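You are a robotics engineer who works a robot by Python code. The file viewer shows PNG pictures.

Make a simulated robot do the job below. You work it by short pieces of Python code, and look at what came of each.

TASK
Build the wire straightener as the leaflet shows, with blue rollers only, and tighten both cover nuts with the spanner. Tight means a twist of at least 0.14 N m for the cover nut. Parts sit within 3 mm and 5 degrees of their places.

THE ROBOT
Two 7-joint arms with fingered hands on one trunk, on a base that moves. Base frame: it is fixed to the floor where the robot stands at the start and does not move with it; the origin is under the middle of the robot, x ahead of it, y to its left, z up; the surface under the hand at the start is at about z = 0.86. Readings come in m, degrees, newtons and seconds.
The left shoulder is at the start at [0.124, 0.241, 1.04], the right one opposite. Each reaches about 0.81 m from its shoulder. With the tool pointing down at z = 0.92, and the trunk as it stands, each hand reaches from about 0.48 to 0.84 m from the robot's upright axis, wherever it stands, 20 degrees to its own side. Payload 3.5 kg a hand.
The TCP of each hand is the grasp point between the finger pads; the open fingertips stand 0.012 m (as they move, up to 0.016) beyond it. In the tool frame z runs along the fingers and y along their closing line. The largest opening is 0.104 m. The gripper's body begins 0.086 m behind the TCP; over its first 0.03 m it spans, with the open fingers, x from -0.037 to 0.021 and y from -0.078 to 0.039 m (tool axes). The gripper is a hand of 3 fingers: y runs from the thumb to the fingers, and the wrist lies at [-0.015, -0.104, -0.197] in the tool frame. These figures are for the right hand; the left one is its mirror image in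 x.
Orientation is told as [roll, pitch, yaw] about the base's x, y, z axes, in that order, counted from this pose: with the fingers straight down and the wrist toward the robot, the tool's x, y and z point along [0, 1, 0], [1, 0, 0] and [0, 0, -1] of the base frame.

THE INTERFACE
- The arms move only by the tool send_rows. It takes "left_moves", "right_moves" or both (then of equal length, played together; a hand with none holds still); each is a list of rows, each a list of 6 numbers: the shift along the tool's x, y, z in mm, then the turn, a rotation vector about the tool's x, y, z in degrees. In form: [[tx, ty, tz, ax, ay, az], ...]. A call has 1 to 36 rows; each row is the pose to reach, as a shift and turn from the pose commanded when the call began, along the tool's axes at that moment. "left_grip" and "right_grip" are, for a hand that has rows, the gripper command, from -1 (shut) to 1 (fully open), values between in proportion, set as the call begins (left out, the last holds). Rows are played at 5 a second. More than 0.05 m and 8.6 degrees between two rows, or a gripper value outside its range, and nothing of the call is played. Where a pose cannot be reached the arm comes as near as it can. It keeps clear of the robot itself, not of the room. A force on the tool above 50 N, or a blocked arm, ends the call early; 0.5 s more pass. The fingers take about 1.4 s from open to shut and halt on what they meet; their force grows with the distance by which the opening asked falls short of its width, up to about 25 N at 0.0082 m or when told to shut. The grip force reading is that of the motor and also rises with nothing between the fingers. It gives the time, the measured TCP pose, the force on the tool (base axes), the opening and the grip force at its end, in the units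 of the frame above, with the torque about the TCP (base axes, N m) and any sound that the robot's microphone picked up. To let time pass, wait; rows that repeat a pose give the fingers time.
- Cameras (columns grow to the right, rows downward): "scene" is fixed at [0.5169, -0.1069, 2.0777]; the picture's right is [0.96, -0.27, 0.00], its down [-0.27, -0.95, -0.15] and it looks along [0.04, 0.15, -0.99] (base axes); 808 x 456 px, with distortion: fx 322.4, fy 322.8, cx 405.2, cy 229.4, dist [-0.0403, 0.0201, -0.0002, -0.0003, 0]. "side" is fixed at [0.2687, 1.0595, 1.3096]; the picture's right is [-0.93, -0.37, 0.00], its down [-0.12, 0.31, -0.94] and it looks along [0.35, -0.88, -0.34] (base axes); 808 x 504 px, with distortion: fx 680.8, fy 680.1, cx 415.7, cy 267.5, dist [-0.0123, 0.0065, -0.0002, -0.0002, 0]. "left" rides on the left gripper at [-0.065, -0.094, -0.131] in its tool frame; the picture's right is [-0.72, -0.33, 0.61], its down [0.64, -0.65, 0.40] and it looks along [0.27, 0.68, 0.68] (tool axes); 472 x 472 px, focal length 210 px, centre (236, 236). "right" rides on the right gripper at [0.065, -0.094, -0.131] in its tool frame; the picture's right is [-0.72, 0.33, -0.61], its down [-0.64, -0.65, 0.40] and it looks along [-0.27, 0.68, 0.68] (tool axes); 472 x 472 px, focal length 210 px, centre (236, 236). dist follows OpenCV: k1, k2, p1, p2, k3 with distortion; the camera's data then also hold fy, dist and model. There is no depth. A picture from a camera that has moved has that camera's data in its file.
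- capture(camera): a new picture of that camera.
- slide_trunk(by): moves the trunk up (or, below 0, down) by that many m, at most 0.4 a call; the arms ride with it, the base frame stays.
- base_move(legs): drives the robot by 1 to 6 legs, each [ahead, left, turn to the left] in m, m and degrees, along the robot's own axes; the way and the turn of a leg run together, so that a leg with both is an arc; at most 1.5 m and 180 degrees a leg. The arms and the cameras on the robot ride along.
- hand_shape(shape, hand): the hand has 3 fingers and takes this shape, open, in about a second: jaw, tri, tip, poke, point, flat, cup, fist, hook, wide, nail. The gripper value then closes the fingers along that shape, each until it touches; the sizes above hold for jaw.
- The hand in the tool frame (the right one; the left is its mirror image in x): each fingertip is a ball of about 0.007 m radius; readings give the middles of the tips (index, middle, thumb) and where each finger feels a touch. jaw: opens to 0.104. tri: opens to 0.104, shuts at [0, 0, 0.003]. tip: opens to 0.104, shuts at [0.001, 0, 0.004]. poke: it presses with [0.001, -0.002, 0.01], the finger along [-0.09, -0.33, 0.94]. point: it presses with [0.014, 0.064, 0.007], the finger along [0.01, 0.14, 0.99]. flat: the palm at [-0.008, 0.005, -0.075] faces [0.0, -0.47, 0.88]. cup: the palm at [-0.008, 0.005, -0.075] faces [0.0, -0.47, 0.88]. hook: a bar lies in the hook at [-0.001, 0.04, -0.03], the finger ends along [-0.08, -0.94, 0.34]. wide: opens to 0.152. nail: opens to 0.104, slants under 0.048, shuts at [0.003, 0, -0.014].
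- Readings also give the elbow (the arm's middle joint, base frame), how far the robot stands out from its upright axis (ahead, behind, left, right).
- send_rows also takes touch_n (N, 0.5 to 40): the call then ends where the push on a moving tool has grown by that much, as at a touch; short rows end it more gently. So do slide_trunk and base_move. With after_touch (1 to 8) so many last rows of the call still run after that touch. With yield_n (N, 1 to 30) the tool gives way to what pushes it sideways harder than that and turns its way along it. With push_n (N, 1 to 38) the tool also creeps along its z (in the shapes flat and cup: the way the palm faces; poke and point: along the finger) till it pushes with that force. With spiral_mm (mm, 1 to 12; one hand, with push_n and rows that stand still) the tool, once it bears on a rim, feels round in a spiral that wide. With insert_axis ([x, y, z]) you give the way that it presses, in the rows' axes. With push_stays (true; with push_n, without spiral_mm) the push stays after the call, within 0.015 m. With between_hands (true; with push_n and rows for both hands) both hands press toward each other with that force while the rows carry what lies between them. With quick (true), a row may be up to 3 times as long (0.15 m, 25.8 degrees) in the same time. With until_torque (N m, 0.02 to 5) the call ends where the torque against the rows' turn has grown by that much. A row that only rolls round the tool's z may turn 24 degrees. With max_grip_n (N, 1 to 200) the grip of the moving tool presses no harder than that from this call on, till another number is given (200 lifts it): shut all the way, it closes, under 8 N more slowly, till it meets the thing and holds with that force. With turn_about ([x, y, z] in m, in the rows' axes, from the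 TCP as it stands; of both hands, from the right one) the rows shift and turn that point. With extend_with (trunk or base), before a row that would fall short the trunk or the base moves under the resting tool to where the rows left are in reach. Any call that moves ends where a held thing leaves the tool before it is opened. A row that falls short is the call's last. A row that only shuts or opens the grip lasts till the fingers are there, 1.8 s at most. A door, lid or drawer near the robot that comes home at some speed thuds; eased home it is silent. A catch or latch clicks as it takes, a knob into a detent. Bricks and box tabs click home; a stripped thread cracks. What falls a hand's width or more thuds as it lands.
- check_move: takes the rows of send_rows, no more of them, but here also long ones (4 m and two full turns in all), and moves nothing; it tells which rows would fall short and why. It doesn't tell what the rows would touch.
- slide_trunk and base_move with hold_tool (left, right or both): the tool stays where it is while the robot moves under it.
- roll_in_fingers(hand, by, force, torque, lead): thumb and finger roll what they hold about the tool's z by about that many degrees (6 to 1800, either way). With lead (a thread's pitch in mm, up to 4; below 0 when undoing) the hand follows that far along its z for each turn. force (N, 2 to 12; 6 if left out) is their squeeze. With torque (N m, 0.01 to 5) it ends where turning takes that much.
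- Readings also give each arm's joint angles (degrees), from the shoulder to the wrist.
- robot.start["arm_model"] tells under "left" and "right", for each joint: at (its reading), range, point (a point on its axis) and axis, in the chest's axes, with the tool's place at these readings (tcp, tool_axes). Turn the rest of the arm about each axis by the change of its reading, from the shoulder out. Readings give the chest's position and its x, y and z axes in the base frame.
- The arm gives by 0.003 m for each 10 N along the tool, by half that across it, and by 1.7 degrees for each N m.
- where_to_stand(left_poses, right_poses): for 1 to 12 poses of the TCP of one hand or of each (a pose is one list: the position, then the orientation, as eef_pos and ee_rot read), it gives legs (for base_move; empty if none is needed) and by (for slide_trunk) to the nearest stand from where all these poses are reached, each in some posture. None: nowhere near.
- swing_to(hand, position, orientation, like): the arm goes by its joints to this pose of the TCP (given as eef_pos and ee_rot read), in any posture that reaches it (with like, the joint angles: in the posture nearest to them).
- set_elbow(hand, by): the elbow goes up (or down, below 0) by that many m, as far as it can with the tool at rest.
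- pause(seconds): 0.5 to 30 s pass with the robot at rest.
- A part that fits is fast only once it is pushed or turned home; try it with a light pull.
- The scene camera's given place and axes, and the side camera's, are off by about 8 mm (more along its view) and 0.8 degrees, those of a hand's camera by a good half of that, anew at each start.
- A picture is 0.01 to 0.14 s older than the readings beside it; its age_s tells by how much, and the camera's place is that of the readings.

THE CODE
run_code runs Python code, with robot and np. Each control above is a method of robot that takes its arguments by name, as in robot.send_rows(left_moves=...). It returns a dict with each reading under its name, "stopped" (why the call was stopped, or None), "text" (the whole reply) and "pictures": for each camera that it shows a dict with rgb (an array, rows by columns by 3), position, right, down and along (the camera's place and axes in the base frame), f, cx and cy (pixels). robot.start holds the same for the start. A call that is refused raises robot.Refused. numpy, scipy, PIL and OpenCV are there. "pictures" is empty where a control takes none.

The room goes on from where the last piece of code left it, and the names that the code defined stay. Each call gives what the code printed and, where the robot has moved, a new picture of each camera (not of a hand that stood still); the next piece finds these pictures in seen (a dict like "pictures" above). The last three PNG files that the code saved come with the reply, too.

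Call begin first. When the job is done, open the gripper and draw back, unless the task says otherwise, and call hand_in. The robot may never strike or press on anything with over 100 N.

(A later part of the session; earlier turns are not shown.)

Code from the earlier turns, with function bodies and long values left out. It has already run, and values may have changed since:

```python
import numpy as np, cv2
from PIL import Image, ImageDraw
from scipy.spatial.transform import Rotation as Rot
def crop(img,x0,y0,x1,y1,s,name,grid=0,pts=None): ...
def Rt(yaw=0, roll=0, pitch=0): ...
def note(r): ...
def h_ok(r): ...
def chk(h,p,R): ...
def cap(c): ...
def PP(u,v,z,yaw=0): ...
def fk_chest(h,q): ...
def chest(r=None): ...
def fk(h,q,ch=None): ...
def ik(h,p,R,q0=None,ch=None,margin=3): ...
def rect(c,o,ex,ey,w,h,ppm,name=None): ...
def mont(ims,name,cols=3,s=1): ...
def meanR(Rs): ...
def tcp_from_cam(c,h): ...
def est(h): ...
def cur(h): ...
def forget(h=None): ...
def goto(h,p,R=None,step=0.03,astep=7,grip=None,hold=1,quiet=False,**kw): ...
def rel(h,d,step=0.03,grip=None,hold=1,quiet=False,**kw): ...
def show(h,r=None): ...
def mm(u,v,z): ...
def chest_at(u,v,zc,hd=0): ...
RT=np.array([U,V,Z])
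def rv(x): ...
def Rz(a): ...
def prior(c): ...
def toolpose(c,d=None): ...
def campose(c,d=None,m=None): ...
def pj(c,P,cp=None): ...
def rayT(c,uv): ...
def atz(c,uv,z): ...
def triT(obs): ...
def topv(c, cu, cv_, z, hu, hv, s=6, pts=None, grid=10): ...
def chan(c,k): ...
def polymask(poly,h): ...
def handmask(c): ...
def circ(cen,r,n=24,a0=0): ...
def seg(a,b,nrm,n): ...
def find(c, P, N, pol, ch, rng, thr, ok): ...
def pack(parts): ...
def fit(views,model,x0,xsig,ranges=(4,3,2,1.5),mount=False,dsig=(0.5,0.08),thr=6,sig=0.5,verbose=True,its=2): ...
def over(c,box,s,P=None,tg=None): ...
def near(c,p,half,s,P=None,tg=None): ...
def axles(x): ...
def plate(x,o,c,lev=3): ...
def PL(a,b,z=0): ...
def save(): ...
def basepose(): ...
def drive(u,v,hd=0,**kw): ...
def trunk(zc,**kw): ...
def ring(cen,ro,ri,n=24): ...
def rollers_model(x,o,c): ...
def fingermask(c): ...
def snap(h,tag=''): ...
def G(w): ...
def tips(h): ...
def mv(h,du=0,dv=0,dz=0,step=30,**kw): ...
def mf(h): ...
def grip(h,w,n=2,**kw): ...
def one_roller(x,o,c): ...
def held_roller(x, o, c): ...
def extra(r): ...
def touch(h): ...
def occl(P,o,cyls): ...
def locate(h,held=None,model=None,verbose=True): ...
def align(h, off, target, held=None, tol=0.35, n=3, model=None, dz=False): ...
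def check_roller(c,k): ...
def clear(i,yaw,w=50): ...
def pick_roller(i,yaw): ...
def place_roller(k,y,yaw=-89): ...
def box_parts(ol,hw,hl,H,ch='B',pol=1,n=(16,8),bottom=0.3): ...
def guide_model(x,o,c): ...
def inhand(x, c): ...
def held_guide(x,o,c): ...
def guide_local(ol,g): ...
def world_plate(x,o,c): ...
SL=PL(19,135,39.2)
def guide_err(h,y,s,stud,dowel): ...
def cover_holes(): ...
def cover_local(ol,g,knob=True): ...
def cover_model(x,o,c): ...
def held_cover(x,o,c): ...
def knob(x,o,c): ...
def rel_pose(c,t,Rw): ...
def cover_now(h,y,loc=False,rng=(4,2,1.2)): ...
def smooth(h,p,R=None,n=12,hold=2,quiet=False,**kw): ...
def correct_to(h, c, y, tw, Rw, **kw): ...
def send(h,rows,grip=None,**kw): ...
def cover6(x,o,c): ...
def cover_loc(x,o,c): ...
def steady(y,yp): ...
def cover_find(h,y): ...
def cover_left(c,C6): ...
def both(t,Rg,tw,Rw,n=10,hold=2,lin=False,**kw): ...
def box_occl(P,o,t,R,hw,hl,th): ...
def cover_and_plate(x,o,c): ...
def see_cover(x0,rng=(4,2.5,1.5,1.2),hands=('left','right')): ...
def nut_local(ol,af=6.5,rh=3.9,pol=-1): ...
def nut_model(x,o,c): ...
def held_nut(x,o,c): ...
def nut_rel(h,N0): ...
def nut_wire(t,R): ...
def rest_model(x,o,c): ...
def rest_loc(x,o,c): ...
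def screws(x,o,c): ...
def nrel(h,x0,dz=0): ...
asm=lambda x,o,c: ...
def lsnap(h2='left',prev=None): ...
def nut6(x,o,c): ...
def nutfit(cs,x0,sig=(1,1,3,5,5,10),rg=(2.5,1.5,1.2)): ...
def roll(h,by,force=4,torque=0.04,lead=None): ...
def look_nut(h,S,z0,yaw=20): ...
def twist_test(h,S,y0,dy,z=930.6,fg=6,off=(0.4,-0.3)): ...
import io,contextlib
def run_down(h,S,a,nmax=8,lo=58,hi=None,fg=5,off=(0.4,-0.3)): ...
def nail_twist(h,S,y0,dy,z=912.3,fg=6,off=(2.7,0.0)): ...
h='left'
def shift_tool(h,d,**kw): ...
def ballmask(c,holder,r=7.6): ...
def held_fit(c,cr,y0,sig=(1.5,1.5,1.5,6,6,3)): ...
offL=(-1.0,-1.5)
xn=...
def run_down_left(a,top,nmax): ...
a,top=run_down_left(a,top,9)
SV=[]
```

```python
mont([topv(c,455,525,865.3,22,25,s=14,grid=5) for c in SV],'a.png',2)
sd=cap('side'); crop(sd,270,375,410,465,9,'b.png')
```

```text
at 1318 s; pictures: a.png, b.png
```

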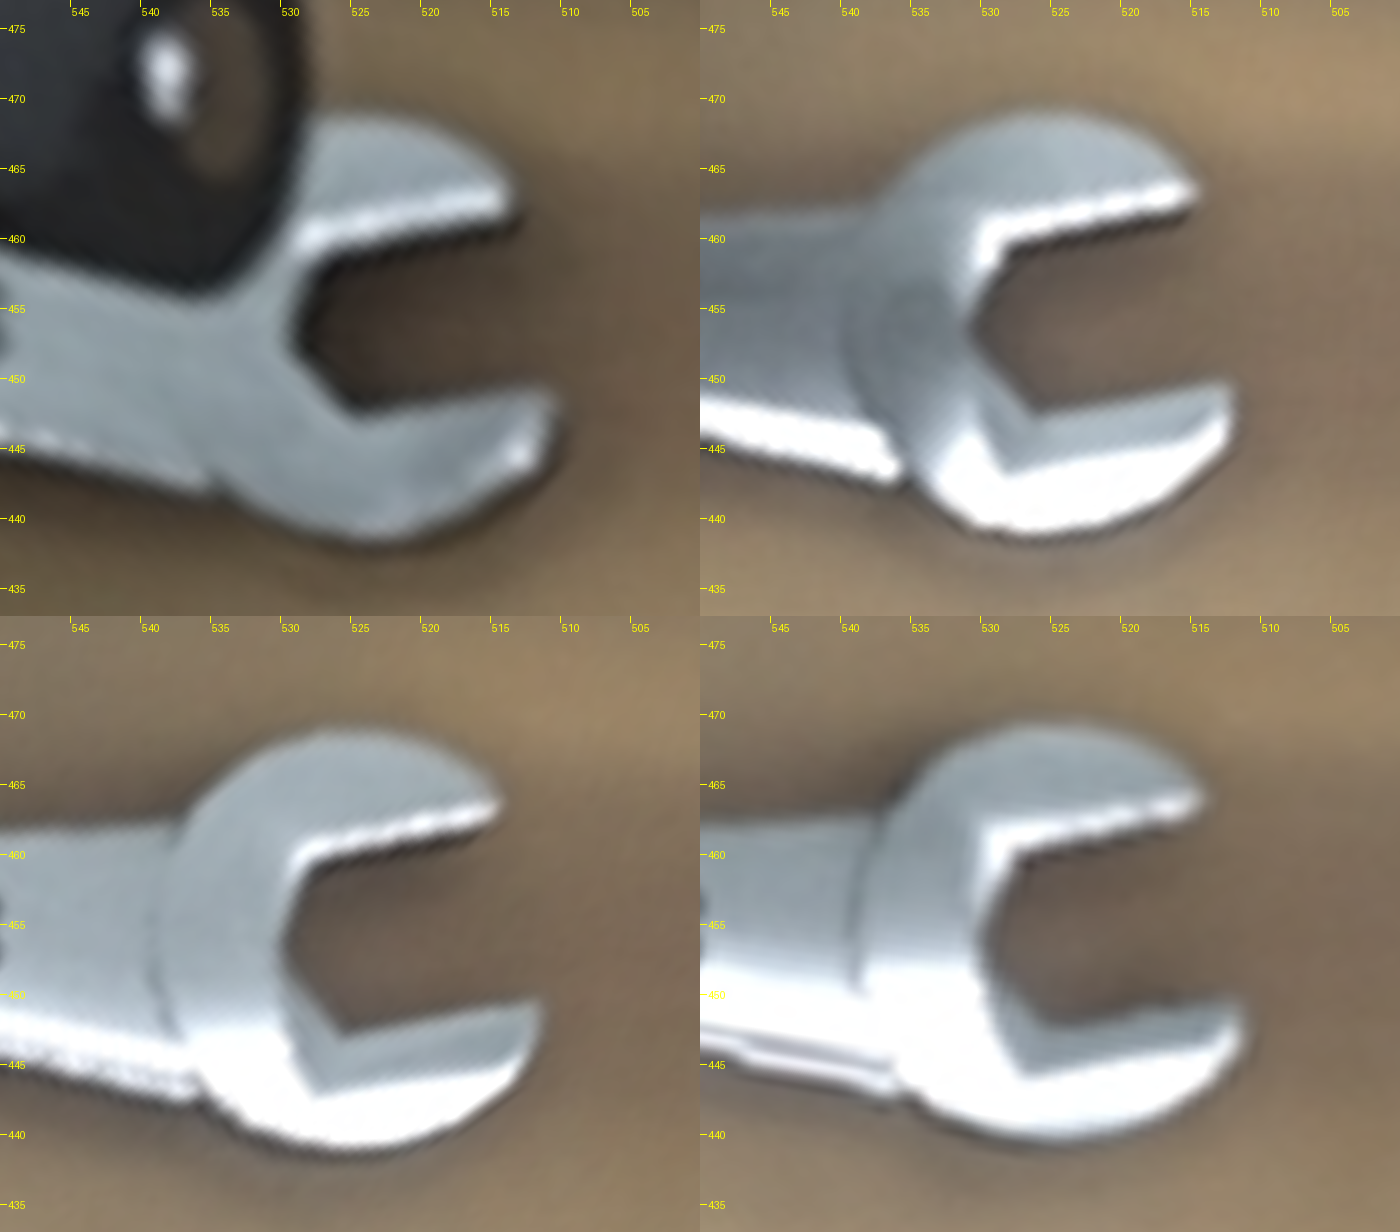

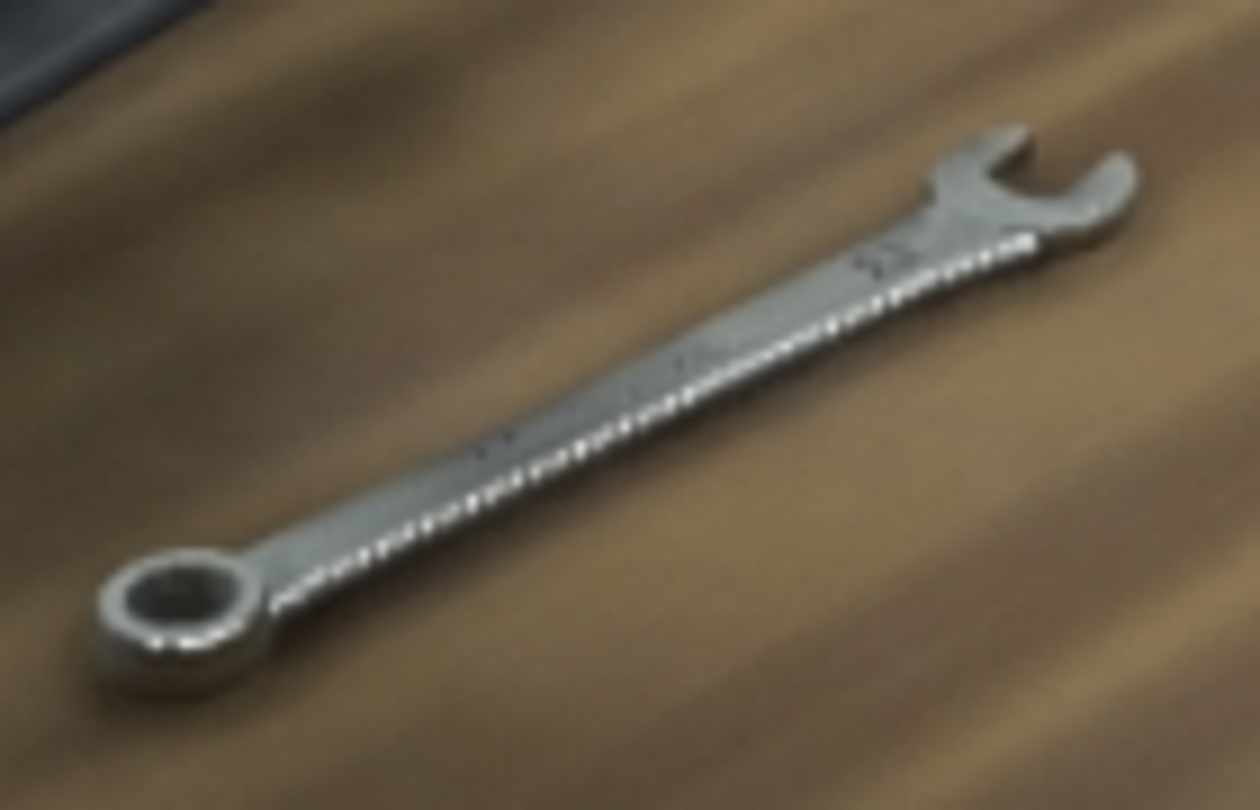

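```python
lib13='''
# spanner: own x from the jaw's nut centre to the ring, z up from the mid plane. g: hw, Rh, sh, th, jw, ja, L, Ro, Ri, tr, tm
SG=np.array([6.4,14.3,1.3,2.6,6.75,15,154,10.5,6.9,4.2,1.7])
def span_local(ol,g):
    hw,Rh,sh,th,jw,ja,L,Ro,Ri,tr,tm=g; parts=[]
    for s in (1,-1):
        P,N=seg((40,s*hw,tm),(130,s*hw,tm),(0,s,0),24); far=((ol-P)*N).sum(1)<0
        parts.append((P,N,-1,'B',True,np.where(far,1.,.4) if False else (1. if far.mean()>.5 else .4)))
    Rj=Rz(ja); P,N=circ([sh,0,th],Rh,40); ang=np.degrees(np.arctan2(N[:,1],N[:,0])); q=P@Rj
    ok=(np.abs(ang)>50)&((q[:,0]>0)|(np.abs(q[:,1])>jw+2.5)); parts.append((P@Rj.T@Rj,N,-1,'B',ok&(((ol-P)*N).sum(1)<25),1.))
    for s in (1,-1):
        P,N=seg((-8,s*jw,th),(2.5,s*jw,th),(0,-s,0),10); P=P@Rj.T; N=N@Rj.T
        parts.append((P,N,-1,'B',((ol-P)*N).sum(1)<5,1.5))
        P,N=seg((4.5,s*(jw-1),th),(7.2,s*1,th),(-.866,-s*.5,0),4); P=P@Rj.T; N=N@Rj.T
        parts.append((P,N,-1,'B',((ol-P)*N).sum(1)<5,1.))
    P,N=circ([L,0,tr],Ro,28); parts.append((P,N,-1,'B',N[:,0]>-.6,.7))
    P,N=circ([L,0,tr],Ri,16); parts.append((P,N,1,'B',True,.7))
    return pack(parts)
def span_world(x,o,c):
    R=Rz(x[3])@rv([x[4],x[5],0]); P,N,pol,ch,ok,w=span_local(R.T@(o-x[:3]),x[6:] if len(x)>6 else SG); return P@R.T+x[:3],N@R.T,pol,ch,ok,w
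def span_held(x,o,c):
    t,R=inhand(x,c); P,N,pol,ch,ok,w=span_local(R.T@(o-t),SG); return P@R.T+t,N@R.T,pol,ch,ok,w
'''
open('lib13.py','w').write(lib13); exec(lib13)
x0=np.r_[454.9,523.4,862.8,86,0,-0.6,SG]
sig=[2,2,0.01,2,0.01,0.01, .5,.7,1.5,1,.4,1.5,2,.7,.7,1,1]
SX=fit(SV,span_world,x0,sig,ranges=(3,2,1.5,1.2),thr=12,dsig=(0.5,0.05),sig=0.4)
ims=[]
for c in SV:
    P,N,pol,ch,ok,w=span_world(SX,campose(c)[0],c); ims.append(topv(c,460,600,865.3,22,100,s=8,pts=P[ok]))
mont(ims,'a.png',1); print([np.round(c['d'][:3],2) for c in SV])
```

```text
fit n 334 med|r| 0.15 x [453.57 523.18 862.8   85.95   0.    -0.6    6.55  14.77   1.64   3.35   6.17  15.18 151.81  10.38   6.83   3.92  -0.5 ] sd [0.31 0.29 0.01 0.07 0.01 0.01 0.05 0.09 0.16 0.53 0.09 0.65 0.6  0.1  0.1  0.58 0.51]
[array([0.26, 0.36, 0.09]), array([-0.08, -0.11,  0.08]), array([ 0.03, -0.02,  0.13]), array([-0.13, -0.22,  0.12])]
at 1318 s; pictures: a.png
```

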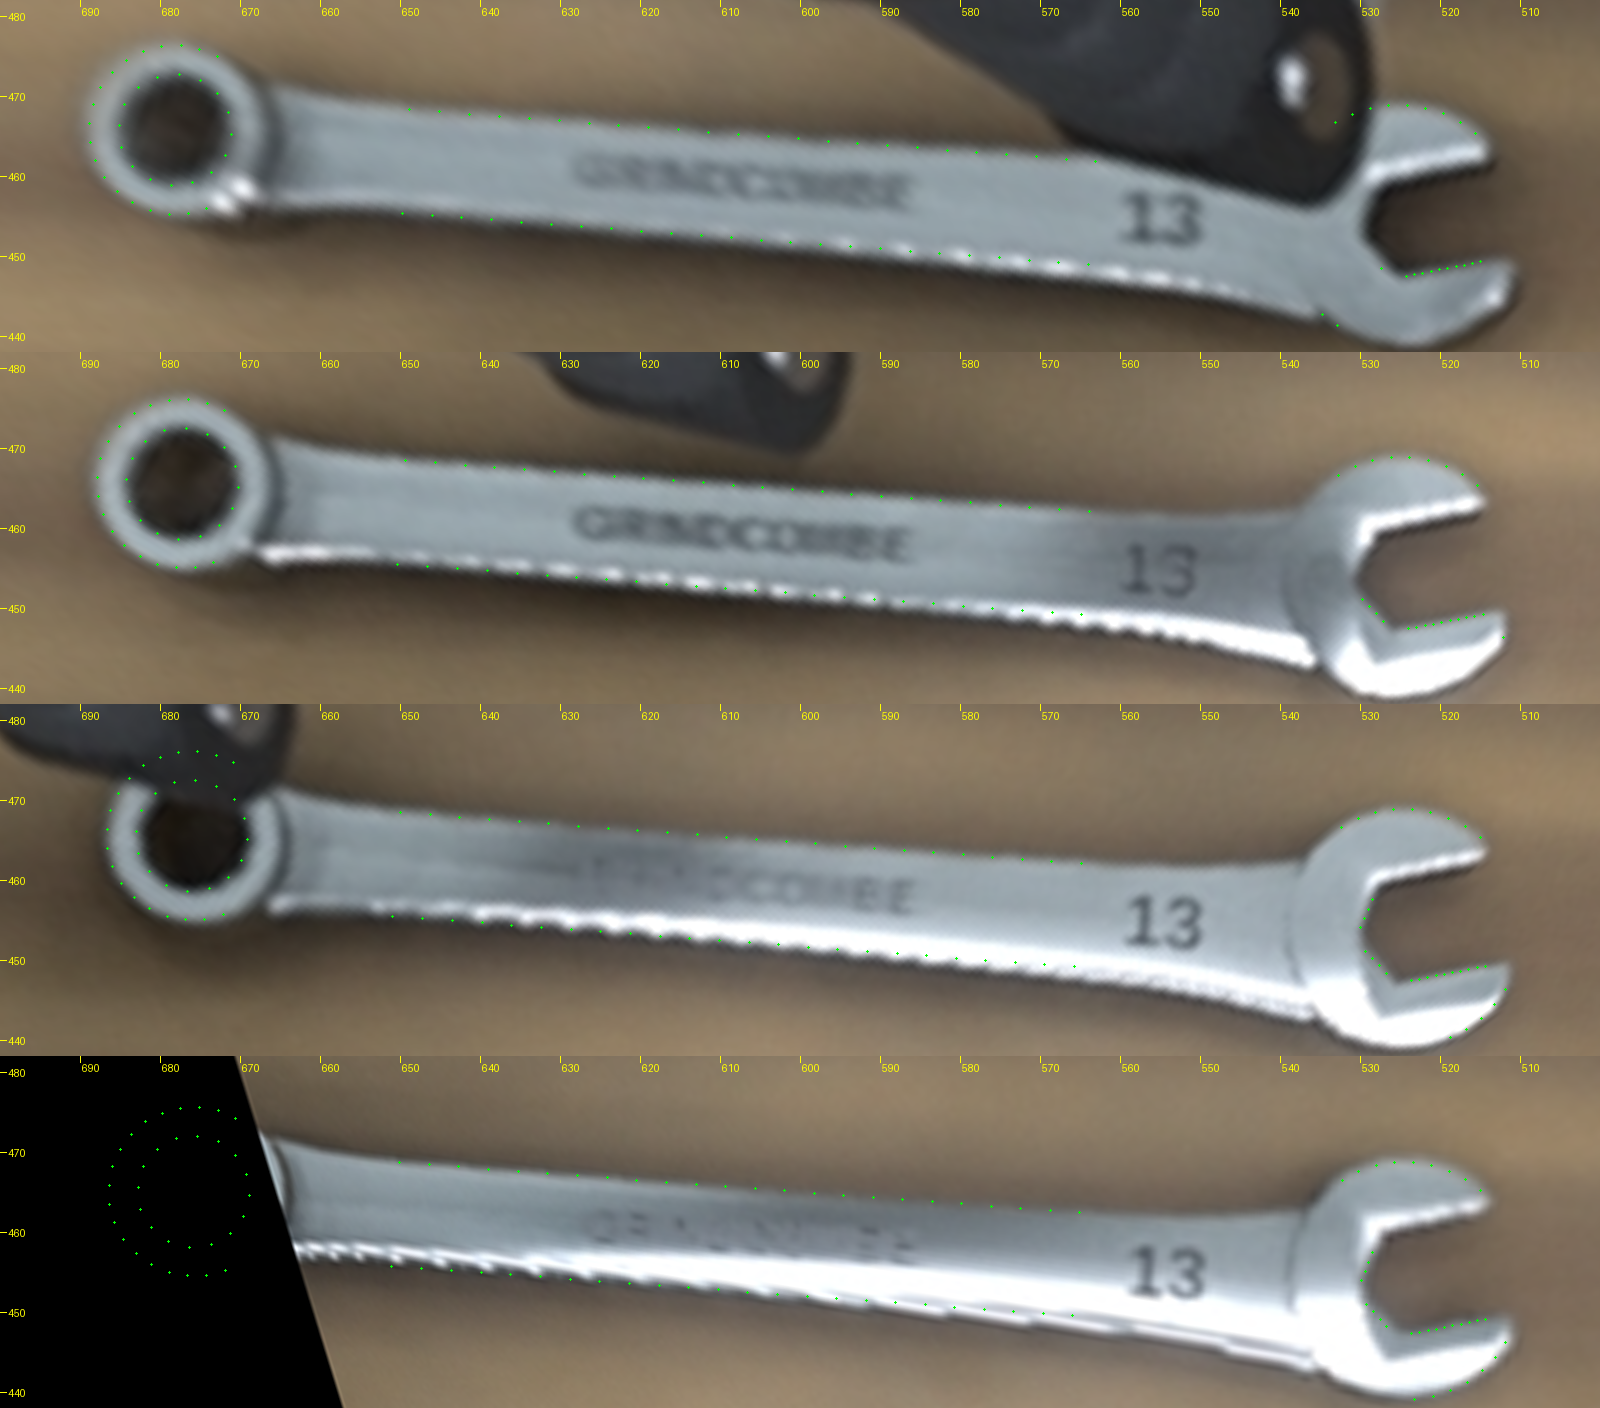

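```python
SG=SX[6:].copy(); SP0=SX[:6].copy()
spm=lambda x,o,c: span_world(SP0,o,c)
yawS=SP0[3]-90; PS=SP0[:3]+Rz(SP0[3])@[76,0,0]; print(PS,yawS)
offS=np.array([-1.5,-1.5,0]); o=RT@Rt(yawS)@offS
goto(h,mm(PS[0]-o[0],PS[1]-o[1],900),Rt(yawS),step=0.03,hold=0,grip=G(27),quiet=True)
goto(h,mm(PS[0]-o[0],PS[1]-o[1],868),Rt(yawS),step=0.01,hold=2,touch_n=5)
c,e=align(h,offS,[PS[0],PS[1],868],model=spm,tol=0.5,n=2,dz=True)
mv(h,0,0,-12.5,step=3,hold=2,touch_n=4)
c,e=align(h,offS,[PS[0],PS[1],855],model=spm,tol=0.6,n=2)
print(tips(h),touch(h))
Image.fromarray(c['rgb']).resize((944,944),Image.BICUBIC).save('a.png')
```

```text
[458.9264 598.9951 862.7998] -4.045224860294567
L t=1322 [459.8 600.7 869.3] [ 0.4  0.1 -4.5] F [ 0.6  0.4 -1. ] M [-0.01 -0.01 -0.01] w 27.2 gf 0.0 q [101, 63, -110, 107, 51, -47, 58] 
  locate n 48 med 0.17 d [ 0.26  0.11 -0.14 -0.02  0.    0.01] sd [0.26 0.15 0.4 ]
  err [-0.67 -0.75 -1.08]
  locate n 45 med 0.20 d [ 0.04  0.82 -0.24 -0.02  0.01  0.03] sd [0.29 0.17 0.43]
  err [-0.49  0.02  0.11]
L t=1324 [460.3 600.  854. ] [ 0.4  0.  -4.6] F [0.4 0.2 0.6] M [-0.06  0.01  0.  ] w 27.2 gf 0.0 q [98, 62, -110, 106, 49, -45, 60] 
  locate n 59 med 0.26 d [ 0.06  0.94  0.15 -0.07  0.    0.09] sd [0.15 0.13 0.19]
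  err [-0.61 -0.34  0.42]
  locate n 59 med 0.23 d [ 0.21  0.83  0.27 -0.07  0.01  0.08] sd [0.15 0.13 0.19]
  err [-0.61 -0.2   0.26]
  locate n 56 med 0.29 d [ 0.05  1.11  0.21 -0.06  0.01  0.07] sd [0.15 0.13 0.2 ]
  err [ 0.31 -0.21  0.08]
[[-1.8, 21.4, -14.0], [7.9, -3.4, -48.3], [-1.9, -21.9, -14.9]] []
at 1326 s; pictures: scene, left, side, a.png
```

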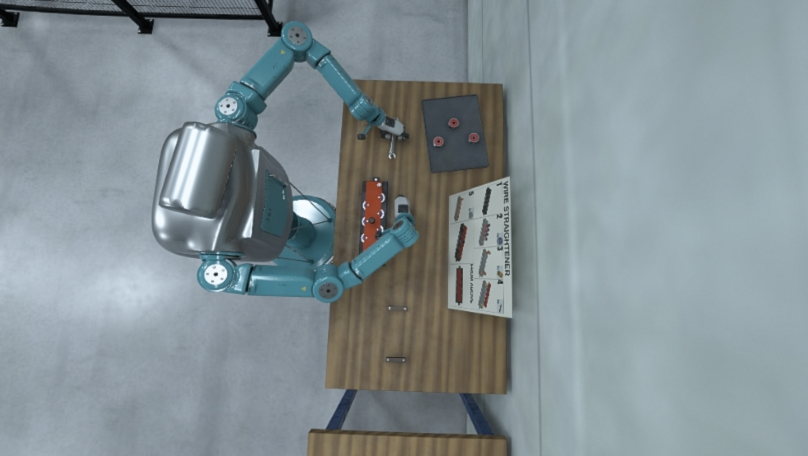

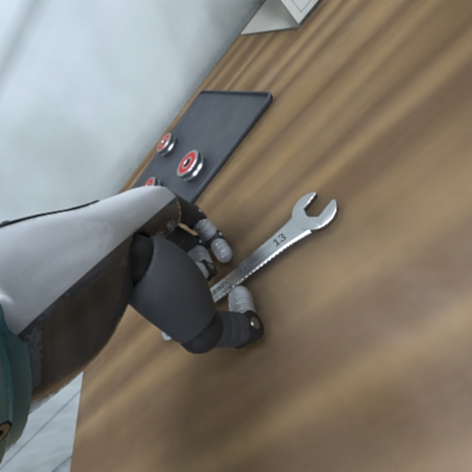

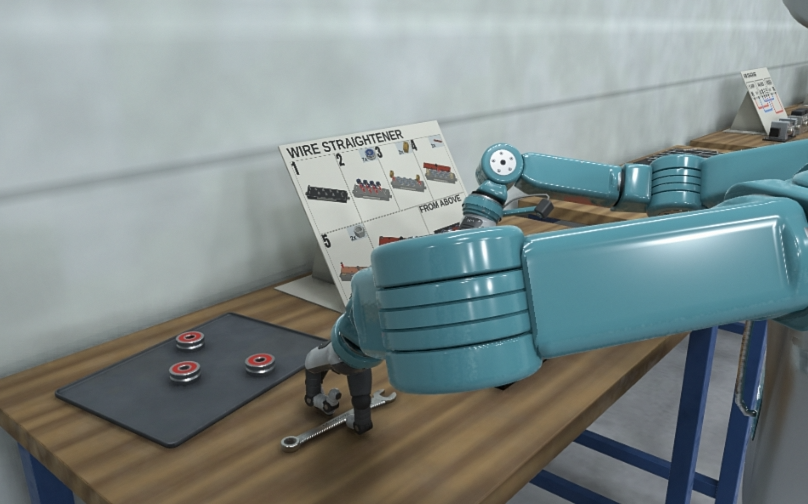

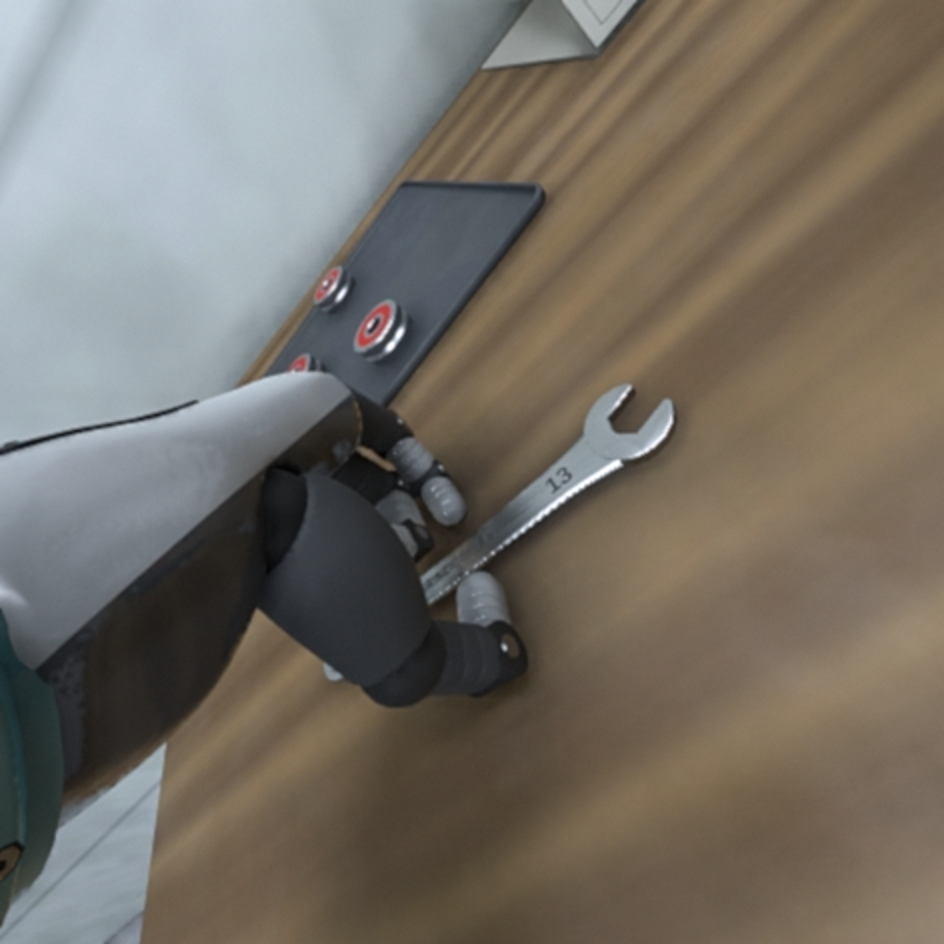

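```python
send(h,[[0]*6]*4,push_n=3); show(h); print(touch(h))
send(h,[[0]*6]*8,grip=-1,push_n=3,max_grip_n=8); show(h); print(tips(h),touch(h))
c1=snap(h)
mv(h,0,0,5,step=2.5,hold=3); print(tips(h),touch(h),mf(h))
c2=snap(h)
mv(h,0,0,7,step=3.5,hold=4); print(tips(h),touch(h),mf(h))
c3=snap(h)
ys=rel_pose(c1,SP0[:3],Rz(SP0[3])@rv([0,SP0[5],0])); print(ys)
ims=[]
for c in (c1,c2,c3):
    P,N,pol,ch,ok,w=span_held(ys,campose(c)[0],c); ims.append(over(c,(190,170,360,320),4,P[ok]))
mont(ims,'a.png',3)
```

```text
L t=1326 [459.9 599.8 853.6] [ 0.3 -0.1 -4.5] F [-0.2  0.2  2.9] M [-0.03  0.02  0.02] w 27.7 gf 0.0 q [98, 62, -110, 106, 48, -45, 60] 
['left_touch: [[-0.0056, 0.0161, -0.0072], -, [-0.002, -0.0219, -0.0071]]']
L t=1328 [459.6 600.  853.6] [ 0.4 -0.1 -4.5] F [0.5 1.8 4. ] M [-0.    0.01  0.03] w 9.4 gf 5.4 q [98, 62, -110, 106, 48, -45, 60] 
[[-4.7, 9.6, -13.8], [7.4, -2.1, -52.8], [-2.8, -12.9, -16.0]] ['left_touch: [[-0.0051, 0.0072, -0.0106], -, [-0.0028, -0.0083, -0.0122]]']
L t=1330 [459.8 600.3 856.2] [ 0.3  0.1 -4.5] F [ 1.  -0.3  1.1] M [-0.05  0.04  0.02] w 6.0 gf 7.8 q [98, 62, -110, 106, 49, -46, 59] 
[[-3.2, 9.7, -12.2], [7.9, -2.3, -58.1], [-2.0, -13.7, -15.6]] ['left_touch: [[-0.0022, 0.0042, -0.0098], -, [-0.0007, -0.0082, -0.0088]]'] [-0.11 -0.2   0.14]
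L t=1332 [459.5 599.4 862.2] [ 0.3  0.1 -4.5] F [-0.1  0.1 -1.8] M [-0.03 -0.02 -0.01] w 5.7 gf 8.3 q [99, 63, -110, 107, 50, -46, 59] 
[[-3.3, 8.2, -12.9], [8.2, -2.2, -57.5], [-2.3, -13.5, -14.0]] ['left_touch: [[-0.003, 0.0032, -0.0123], -, [-0.0053, -0.0091, -0.0063]]'] [ 0.06  0.05 -0.64]
[-77.1039  -0.3366  -9.819   -0.1255   0.2446 -90.4313]
at 1332 s; pictures: scene, left, side
```

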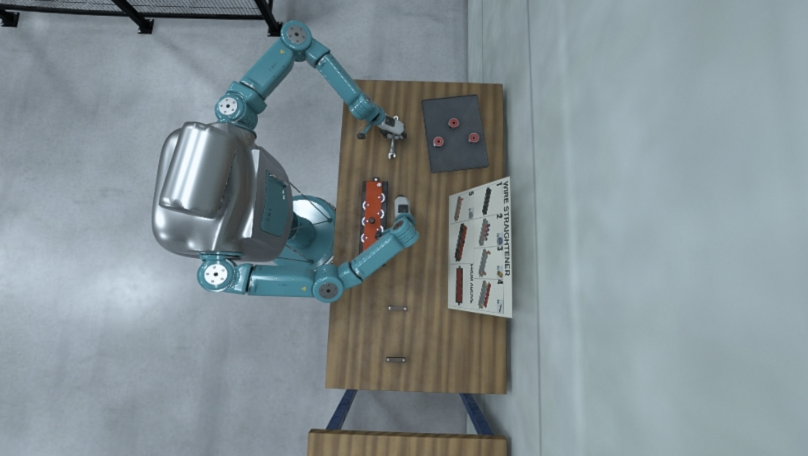

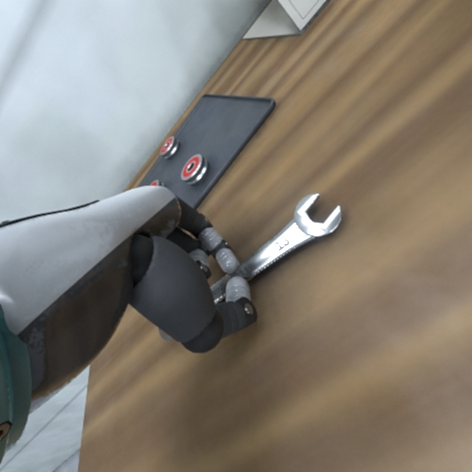

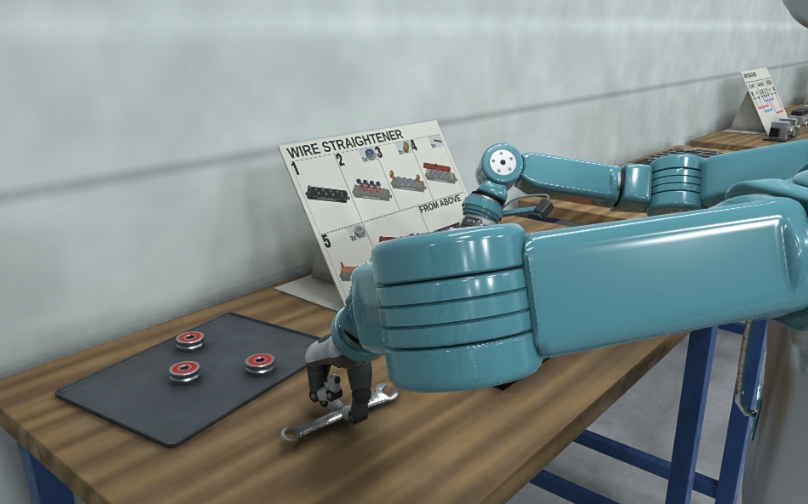

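```python
mont(ims,'a.png',3)
sd=cap('side'); crop(sd,270,365,410,455,9,'b.png')
```

```text
at 1332 s; pictures: b.png
```

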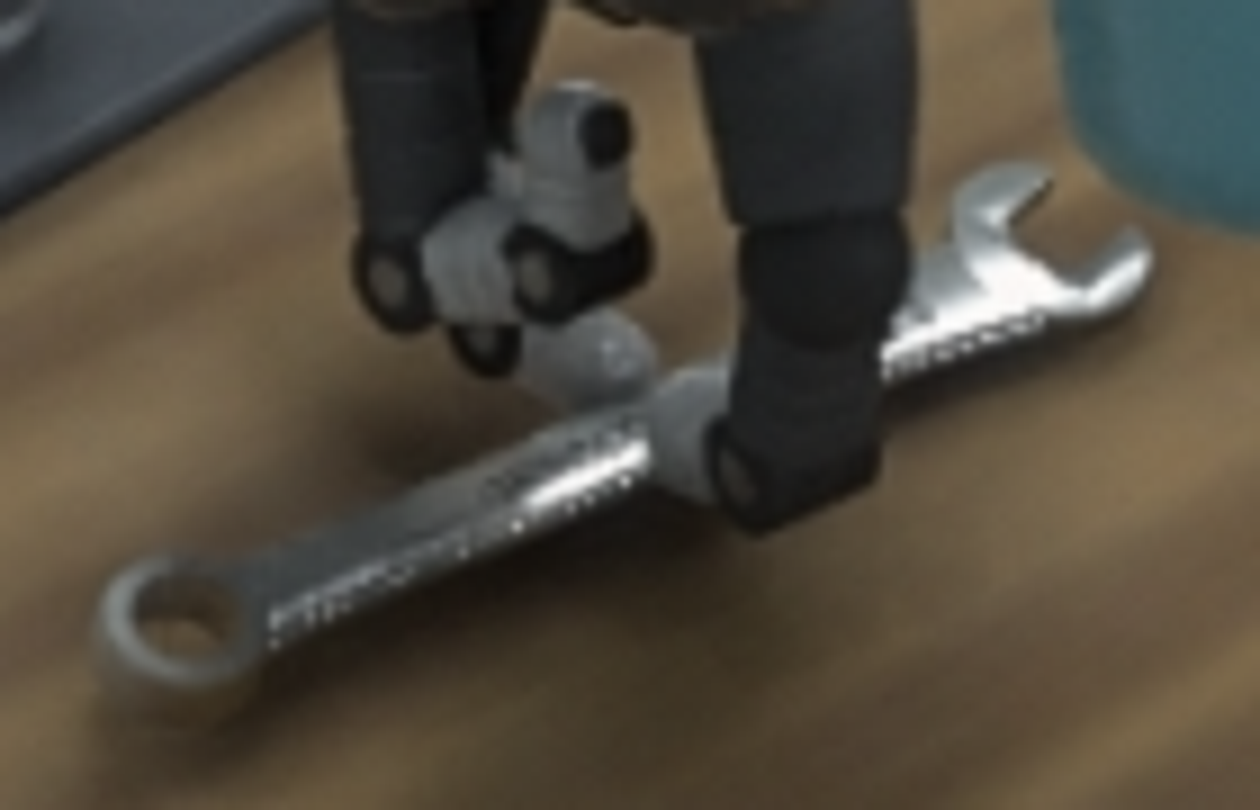

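```python
note(robot.pause(seconds=4)); show(h); print(tips(h),touch(h),mf(h))
c4=snap(h)
for c in (c3,c4):
    yy=fit([c],span_held,np.r_[ys[:3]+[0,0,2],Rot.from_matrix(rv([-22,0,0])@rv(ys[3:])).as_rotvec(degrees=True)],[1,3,3,8,8,4],ranges=(5,3,2,1.5),thr=12,dsig=(0.01,0.001))
    print(Rot.from_matrix(rv(yy[3:])@rv(ys[3:]).T).as_rotvec(degrees=True))
ims=[]
for c in (c1,c2,c3,c4):
    P,N,pol,ch,ok,w=span_held(ys if c is c1 or c is c2 else yy,campose(c)[0],c); ims.append(over(c,(190,170,360,320),5,P[ok]))
mont(ims,'a.png',2)
```

```text
L t=1336 [459.5 599.4 862.2] [ 0.3  0.1 -4.5] F [ 0.4 -0.6 -0.5] M [-0.   -0.02  0.01] w 6.3 gf 8.0 q [99, 63, -110, 107, 50, -46, 59] 
[[-4.0, 9.1, -13.4], [8.2, -2.2, -57.5], [-2.9, -13.7, -15.1]] ['left_touch: [[-0.003, 0.0037, -0.0134], -, [-0.0025, -0.0079, -0.0077]]'] [ 0.02  0.21 -0.69]
fit n 55 med|r| 0.45 x [-77.61  -2.    -5.15 -19.32 -19.04 -88.46] sd [0.14 0.97 1.19 2.94 2.3  0.21]
[-24.5327   0.0339   0.5224]
fit n 53 med|r| 0.34 x [-77.79   1.18  -4.03 -26.31 -22.65 -87.47] sd [0.13 0.68 0.79 3.19 2.96 0.42]
[-31.3119   2.2206   0.5608]
at 1336 s; pictures: scene, side, a.png
```

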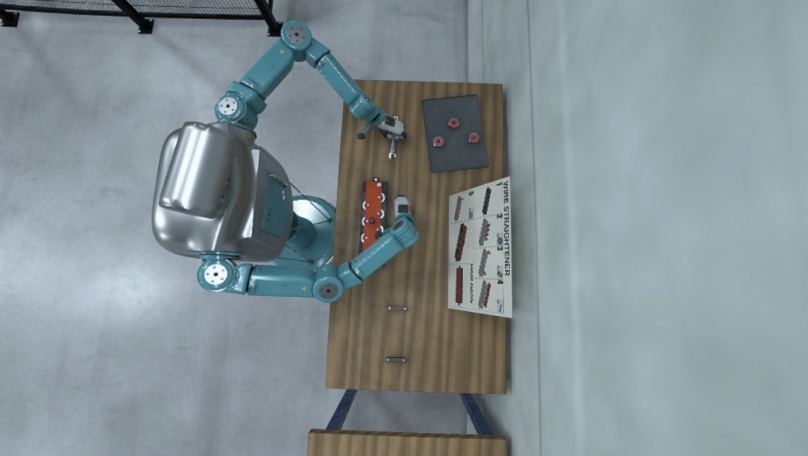

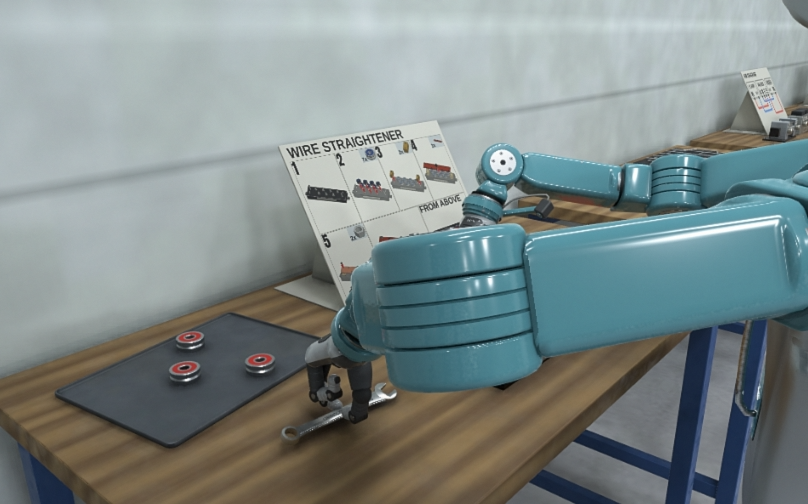

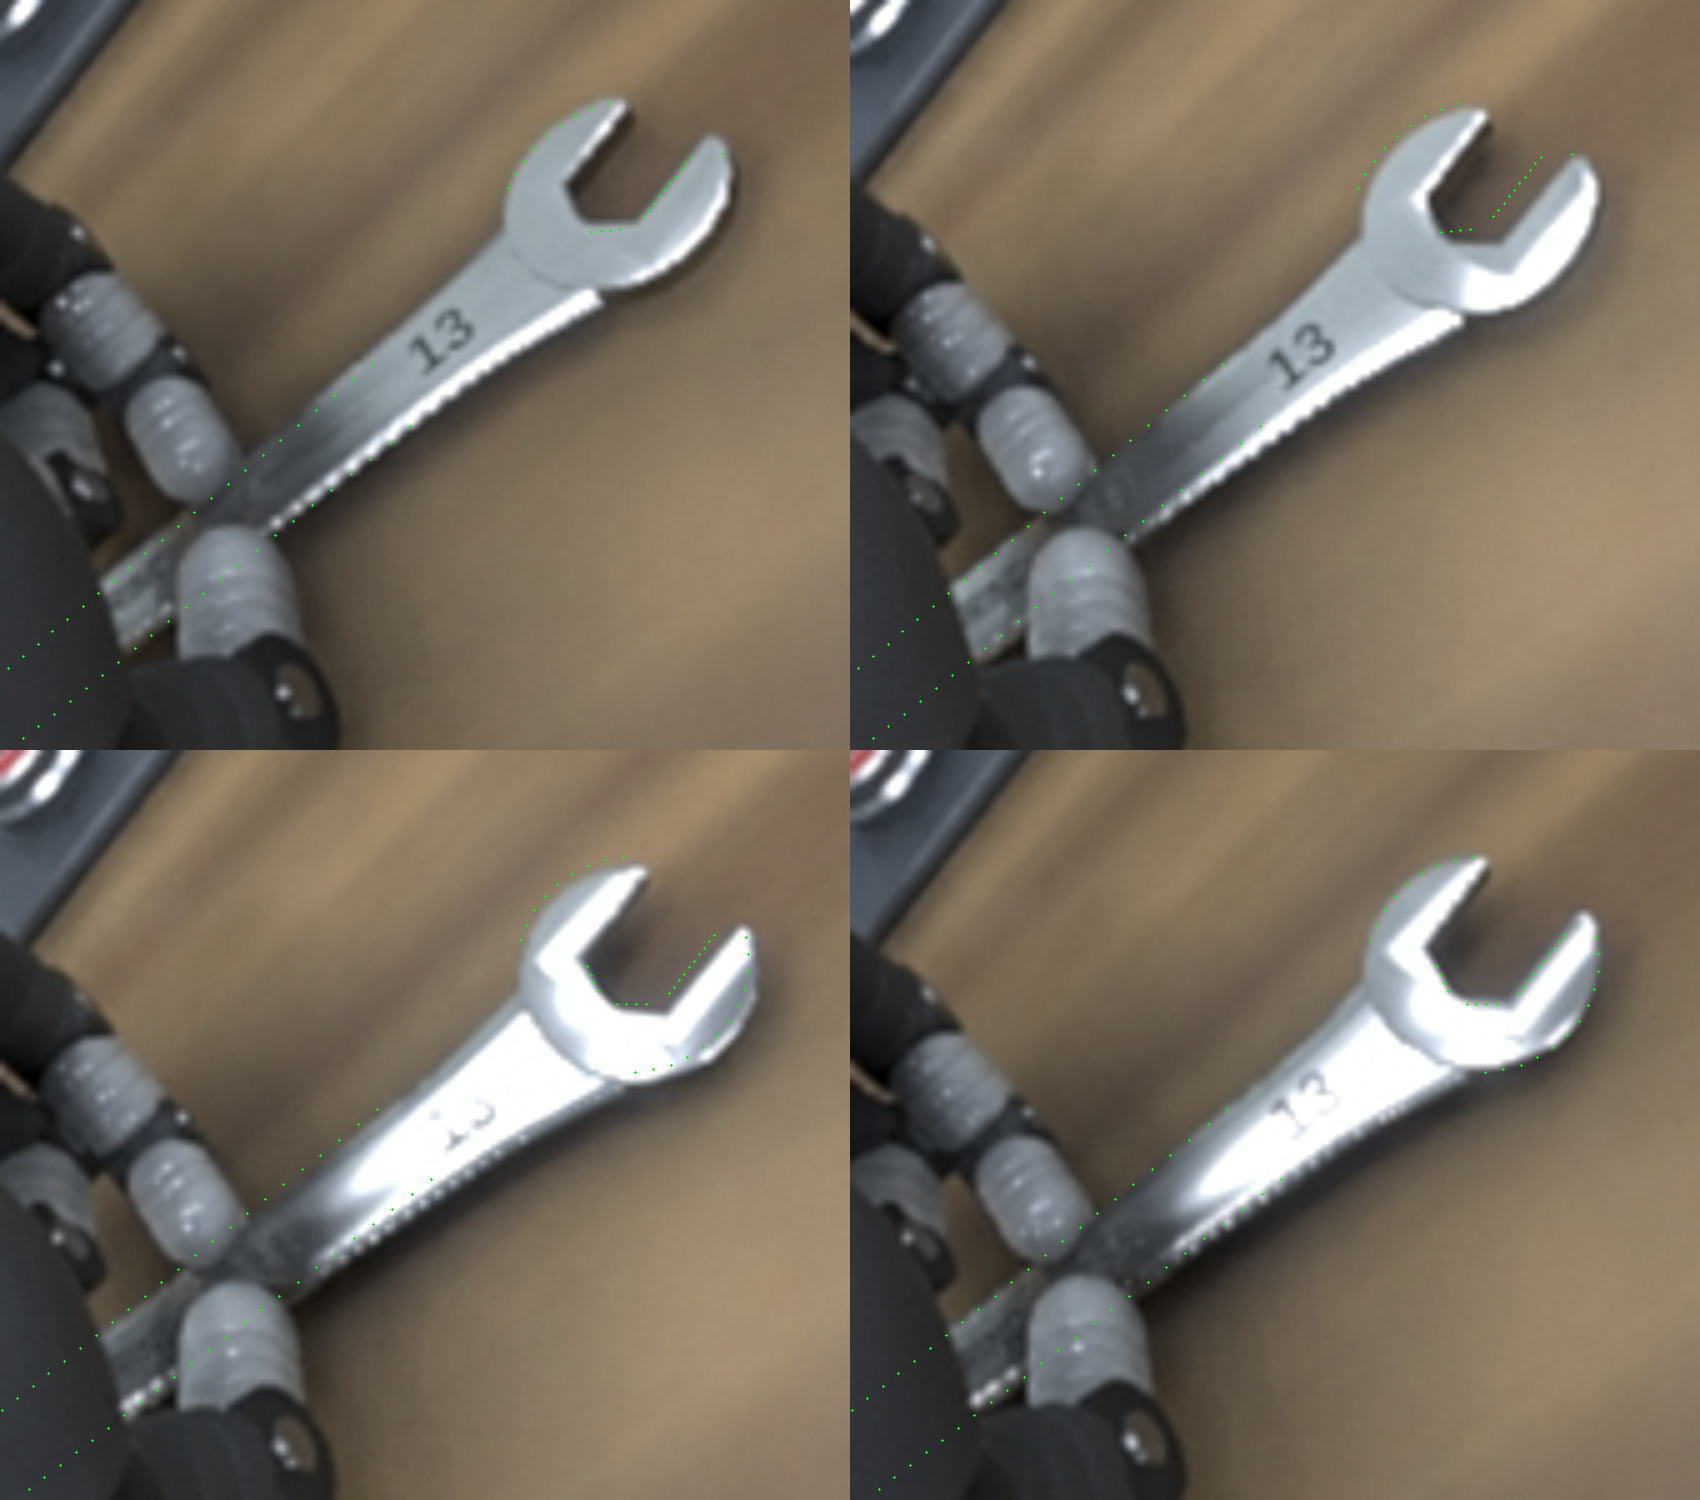

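```python
mv(h,0,0,-5,step=1.5,hold=2); print(touch(h),mf(h))
grip(h,25,n=3)
c=snap(h); SP1=fit([c],span_world,SP0,[2,2,0,2,0,0],ranges=(4,3,2,1.5),thr=12,dsig=(0.01,0.001)); p,R=toolpose(c)
P1=SP1[:3]+Rz(SP1[3])@[76,0,0.8]; print('pinch point in tool',R.T@(P1-p),p)
P,N,pol,ch,ok,w=span_world(SP1,campose(c)[0],c); Image.fromarray(over(c,(190,170,360,320),5,P[ok])).save('a.png')
```

```text
L t=1337 [460.  600.6 858.3] [ 0.3  0.1 -4.5] F [ 0.6 -0.3 -0.5] M [ 0.02 -0.    0.02] w 6.3 gf 8.5 q [98, 63, -110, 107, 49, -46, 59] 
['left_touch: [[-0.0036, 0.004, -0.0125], -, [-0.0015, -0.0082, -0.0079]]'] [-0.07  0.1  -0.18]
L t=1338 [459.8 600.2 858.5] [ 0.4  0.  -4.4] F [ 0.4  0.8 -0.2] M [-0.   -0.03 -0.01] w 24.4 gf 0.0 q [98, 63, -110, 107, 49, -46, 59] 
fit n 48 med|r| 0.16 x [451.7  522.75 862.8   84.61   0.    -0.6 ] sd [0.08 0.18 0.12]
pinch point in tool [-1.6041 -1.2206 -5.2704] [460.1825 599.9481 858.3386]
at 1339 s; pictures: scene, left, side, a.png
```

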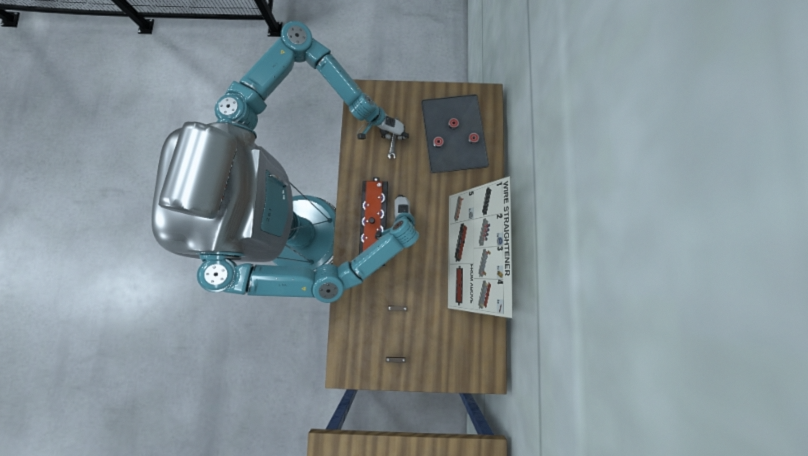

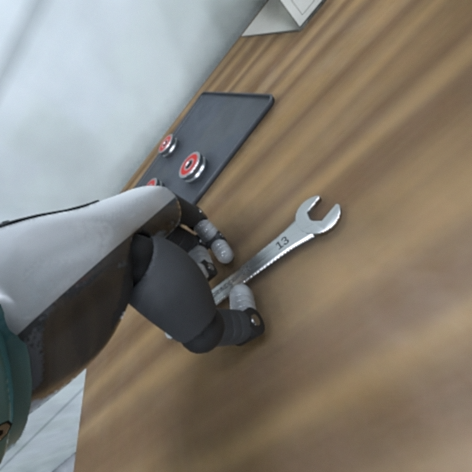

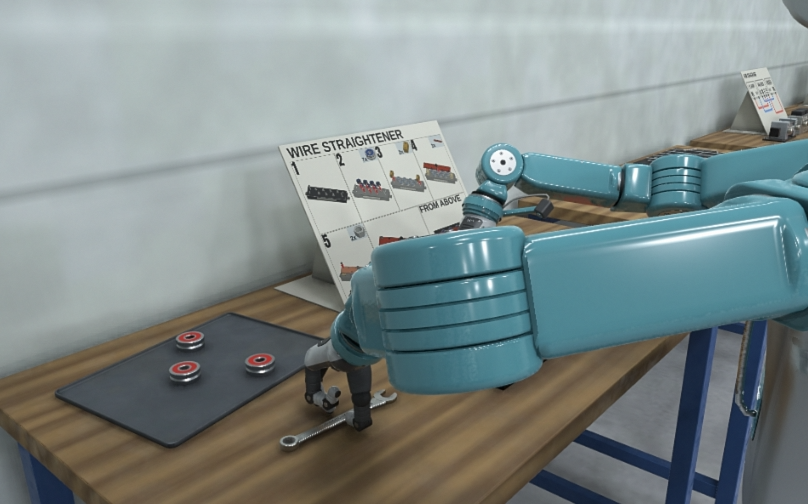

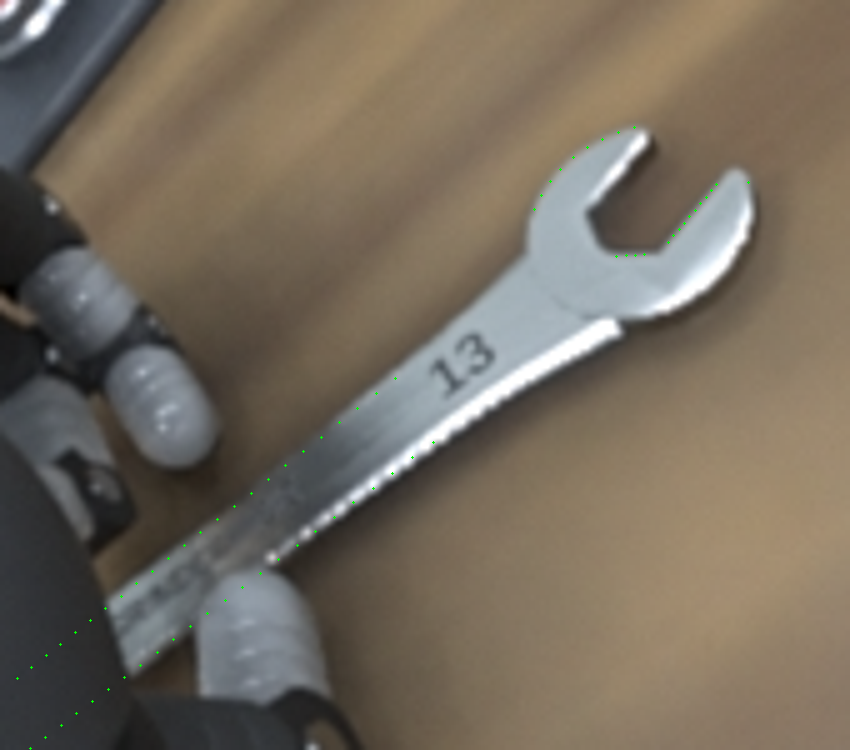

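```python
spm=lambda x,o,c: span_world(SP1,o,c)
goto(h,cur(h)[0],Rt(SP1[3]-90),quiet=True,hold=1)
shift_tool(h,[-0.8,0.3,3.2],step=2,hold=3)
c1=snap(h); SP1=fit([c1],span_world,SP1,[2,2,0,2,0,0],ranges=(2,1.5),thr=12,dsig=(0.01,0.001)); p,R=toolpose(c1); print(p)
ys=rel_pose(c1,SP1[:3],Rz(SP1[3])@rv([0,SP1[5],0])); print(ys)
grip(h,0,n=3,max_grip_n=4); print(tips(h),touch(h))
send(h,[[0]*6]*4); show(h); print(tips(h),touch(h))
c2=snap(h)
mv(h,0,0,8,step=4,hold=4); print(tips(h),touch(h),mf(h))
c3=snap(h)
note(robot.pause(seconds=3)); print(tips(h),touch(h),mf(h))
c4=snap(h)
ims=[]
for c in (c1,c2,c3,c4):
    P,N,pol,ch,ok,w=span_held(ys,campose(c)[0],c); ims.append(over(c,(190,170,360,320),4,P[ok]))
mont(ims,'a.png',2)
sd=cap('side'); crop(sd,270,365,410,455,7,'b.png')
```

```text
L t=1340 [460.1 598.7 855.1] [-0.1  0.1 -5. ] F [-0.6  0.1  0. ] M [0.01 0.   0.  ] w 24.4 gf 0.3 q [98, 63, -110, 106, 50, -45, 59] 
fit n 51 med|r| 0.14 x [451.95 522.32 862.8   84.36   0.    -0.6 ] sd [0.08 0.17 0.09]
[460.5301 598.5856 855.1866]
[-76.7417  -1.9347  -7.4543  -0.6074   0.5184 -89.337 ]
L t=1342 [460.4 599.  856.1] [-0.1  0.  -4.9] F [-0.4  0.5  1.6] M [0.02 0.01 0.02] w 7.5 gf 4.0 q [98, 63, -110, 106, 50, -45, 59] 
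[[-2.6, 10.2, -13.0], [8.6, -4.1, -53.1], [-2.9, -14.5, -15.6]] ['left_touch: [[0.0, 0.0049, -0.0084], -, [-0.0005, -0.0087, -0.0084]]']
L t=1343 [460.1 599.1 855.7] [-0.1  0.1 -4.9] F [-0.5  0.2  1.1] M [-0.01 -0.    0.02] w 7.4 gf 3.8 q [98, 63, -110, 106, 50, -45, 59] 
[[-2.6, 10.2, -13.0], [9.4, -3.2, -54.6], [-2.9, -14.5, -15.6]] ['left_touch: [[-0.0001, 0.0049, -0.0081], -, [0.0005, -0.0092, -0.0076]]']
L t=1344 [460.7 597.2 864.1] [-0.2  0.  -5. ] F [ 0.6 -0.2 -0.4] M [-0.02  0.   -0.04] w 6.9 gf 3.9 q [99, 63, -109, 107, 51, -46, 58] 
[[-2.6, 10.2, -13.0], [9.4, -3.2, -54.6], [-2.8, -14.0, -14.2]] ['left_touch: [[0.0004, 0.0041, -0.0071], -, [0.0012, -0.0082, -0.0066]]'] [-0.04 -0.18 -0.62]
[[-2.6, 10.2, -13.0], [9.4, -3.2, -54.6], [-2.8, -14.0, -14.2]] ['left_touch: [[0.001, 0.004, -0.0067], -, [0.0005, -0.0098, -0.0066]]'] [-0.07 -0.07 -0.73]
at 1347 s; pictures: scene, left, side, a.png, b.png
```

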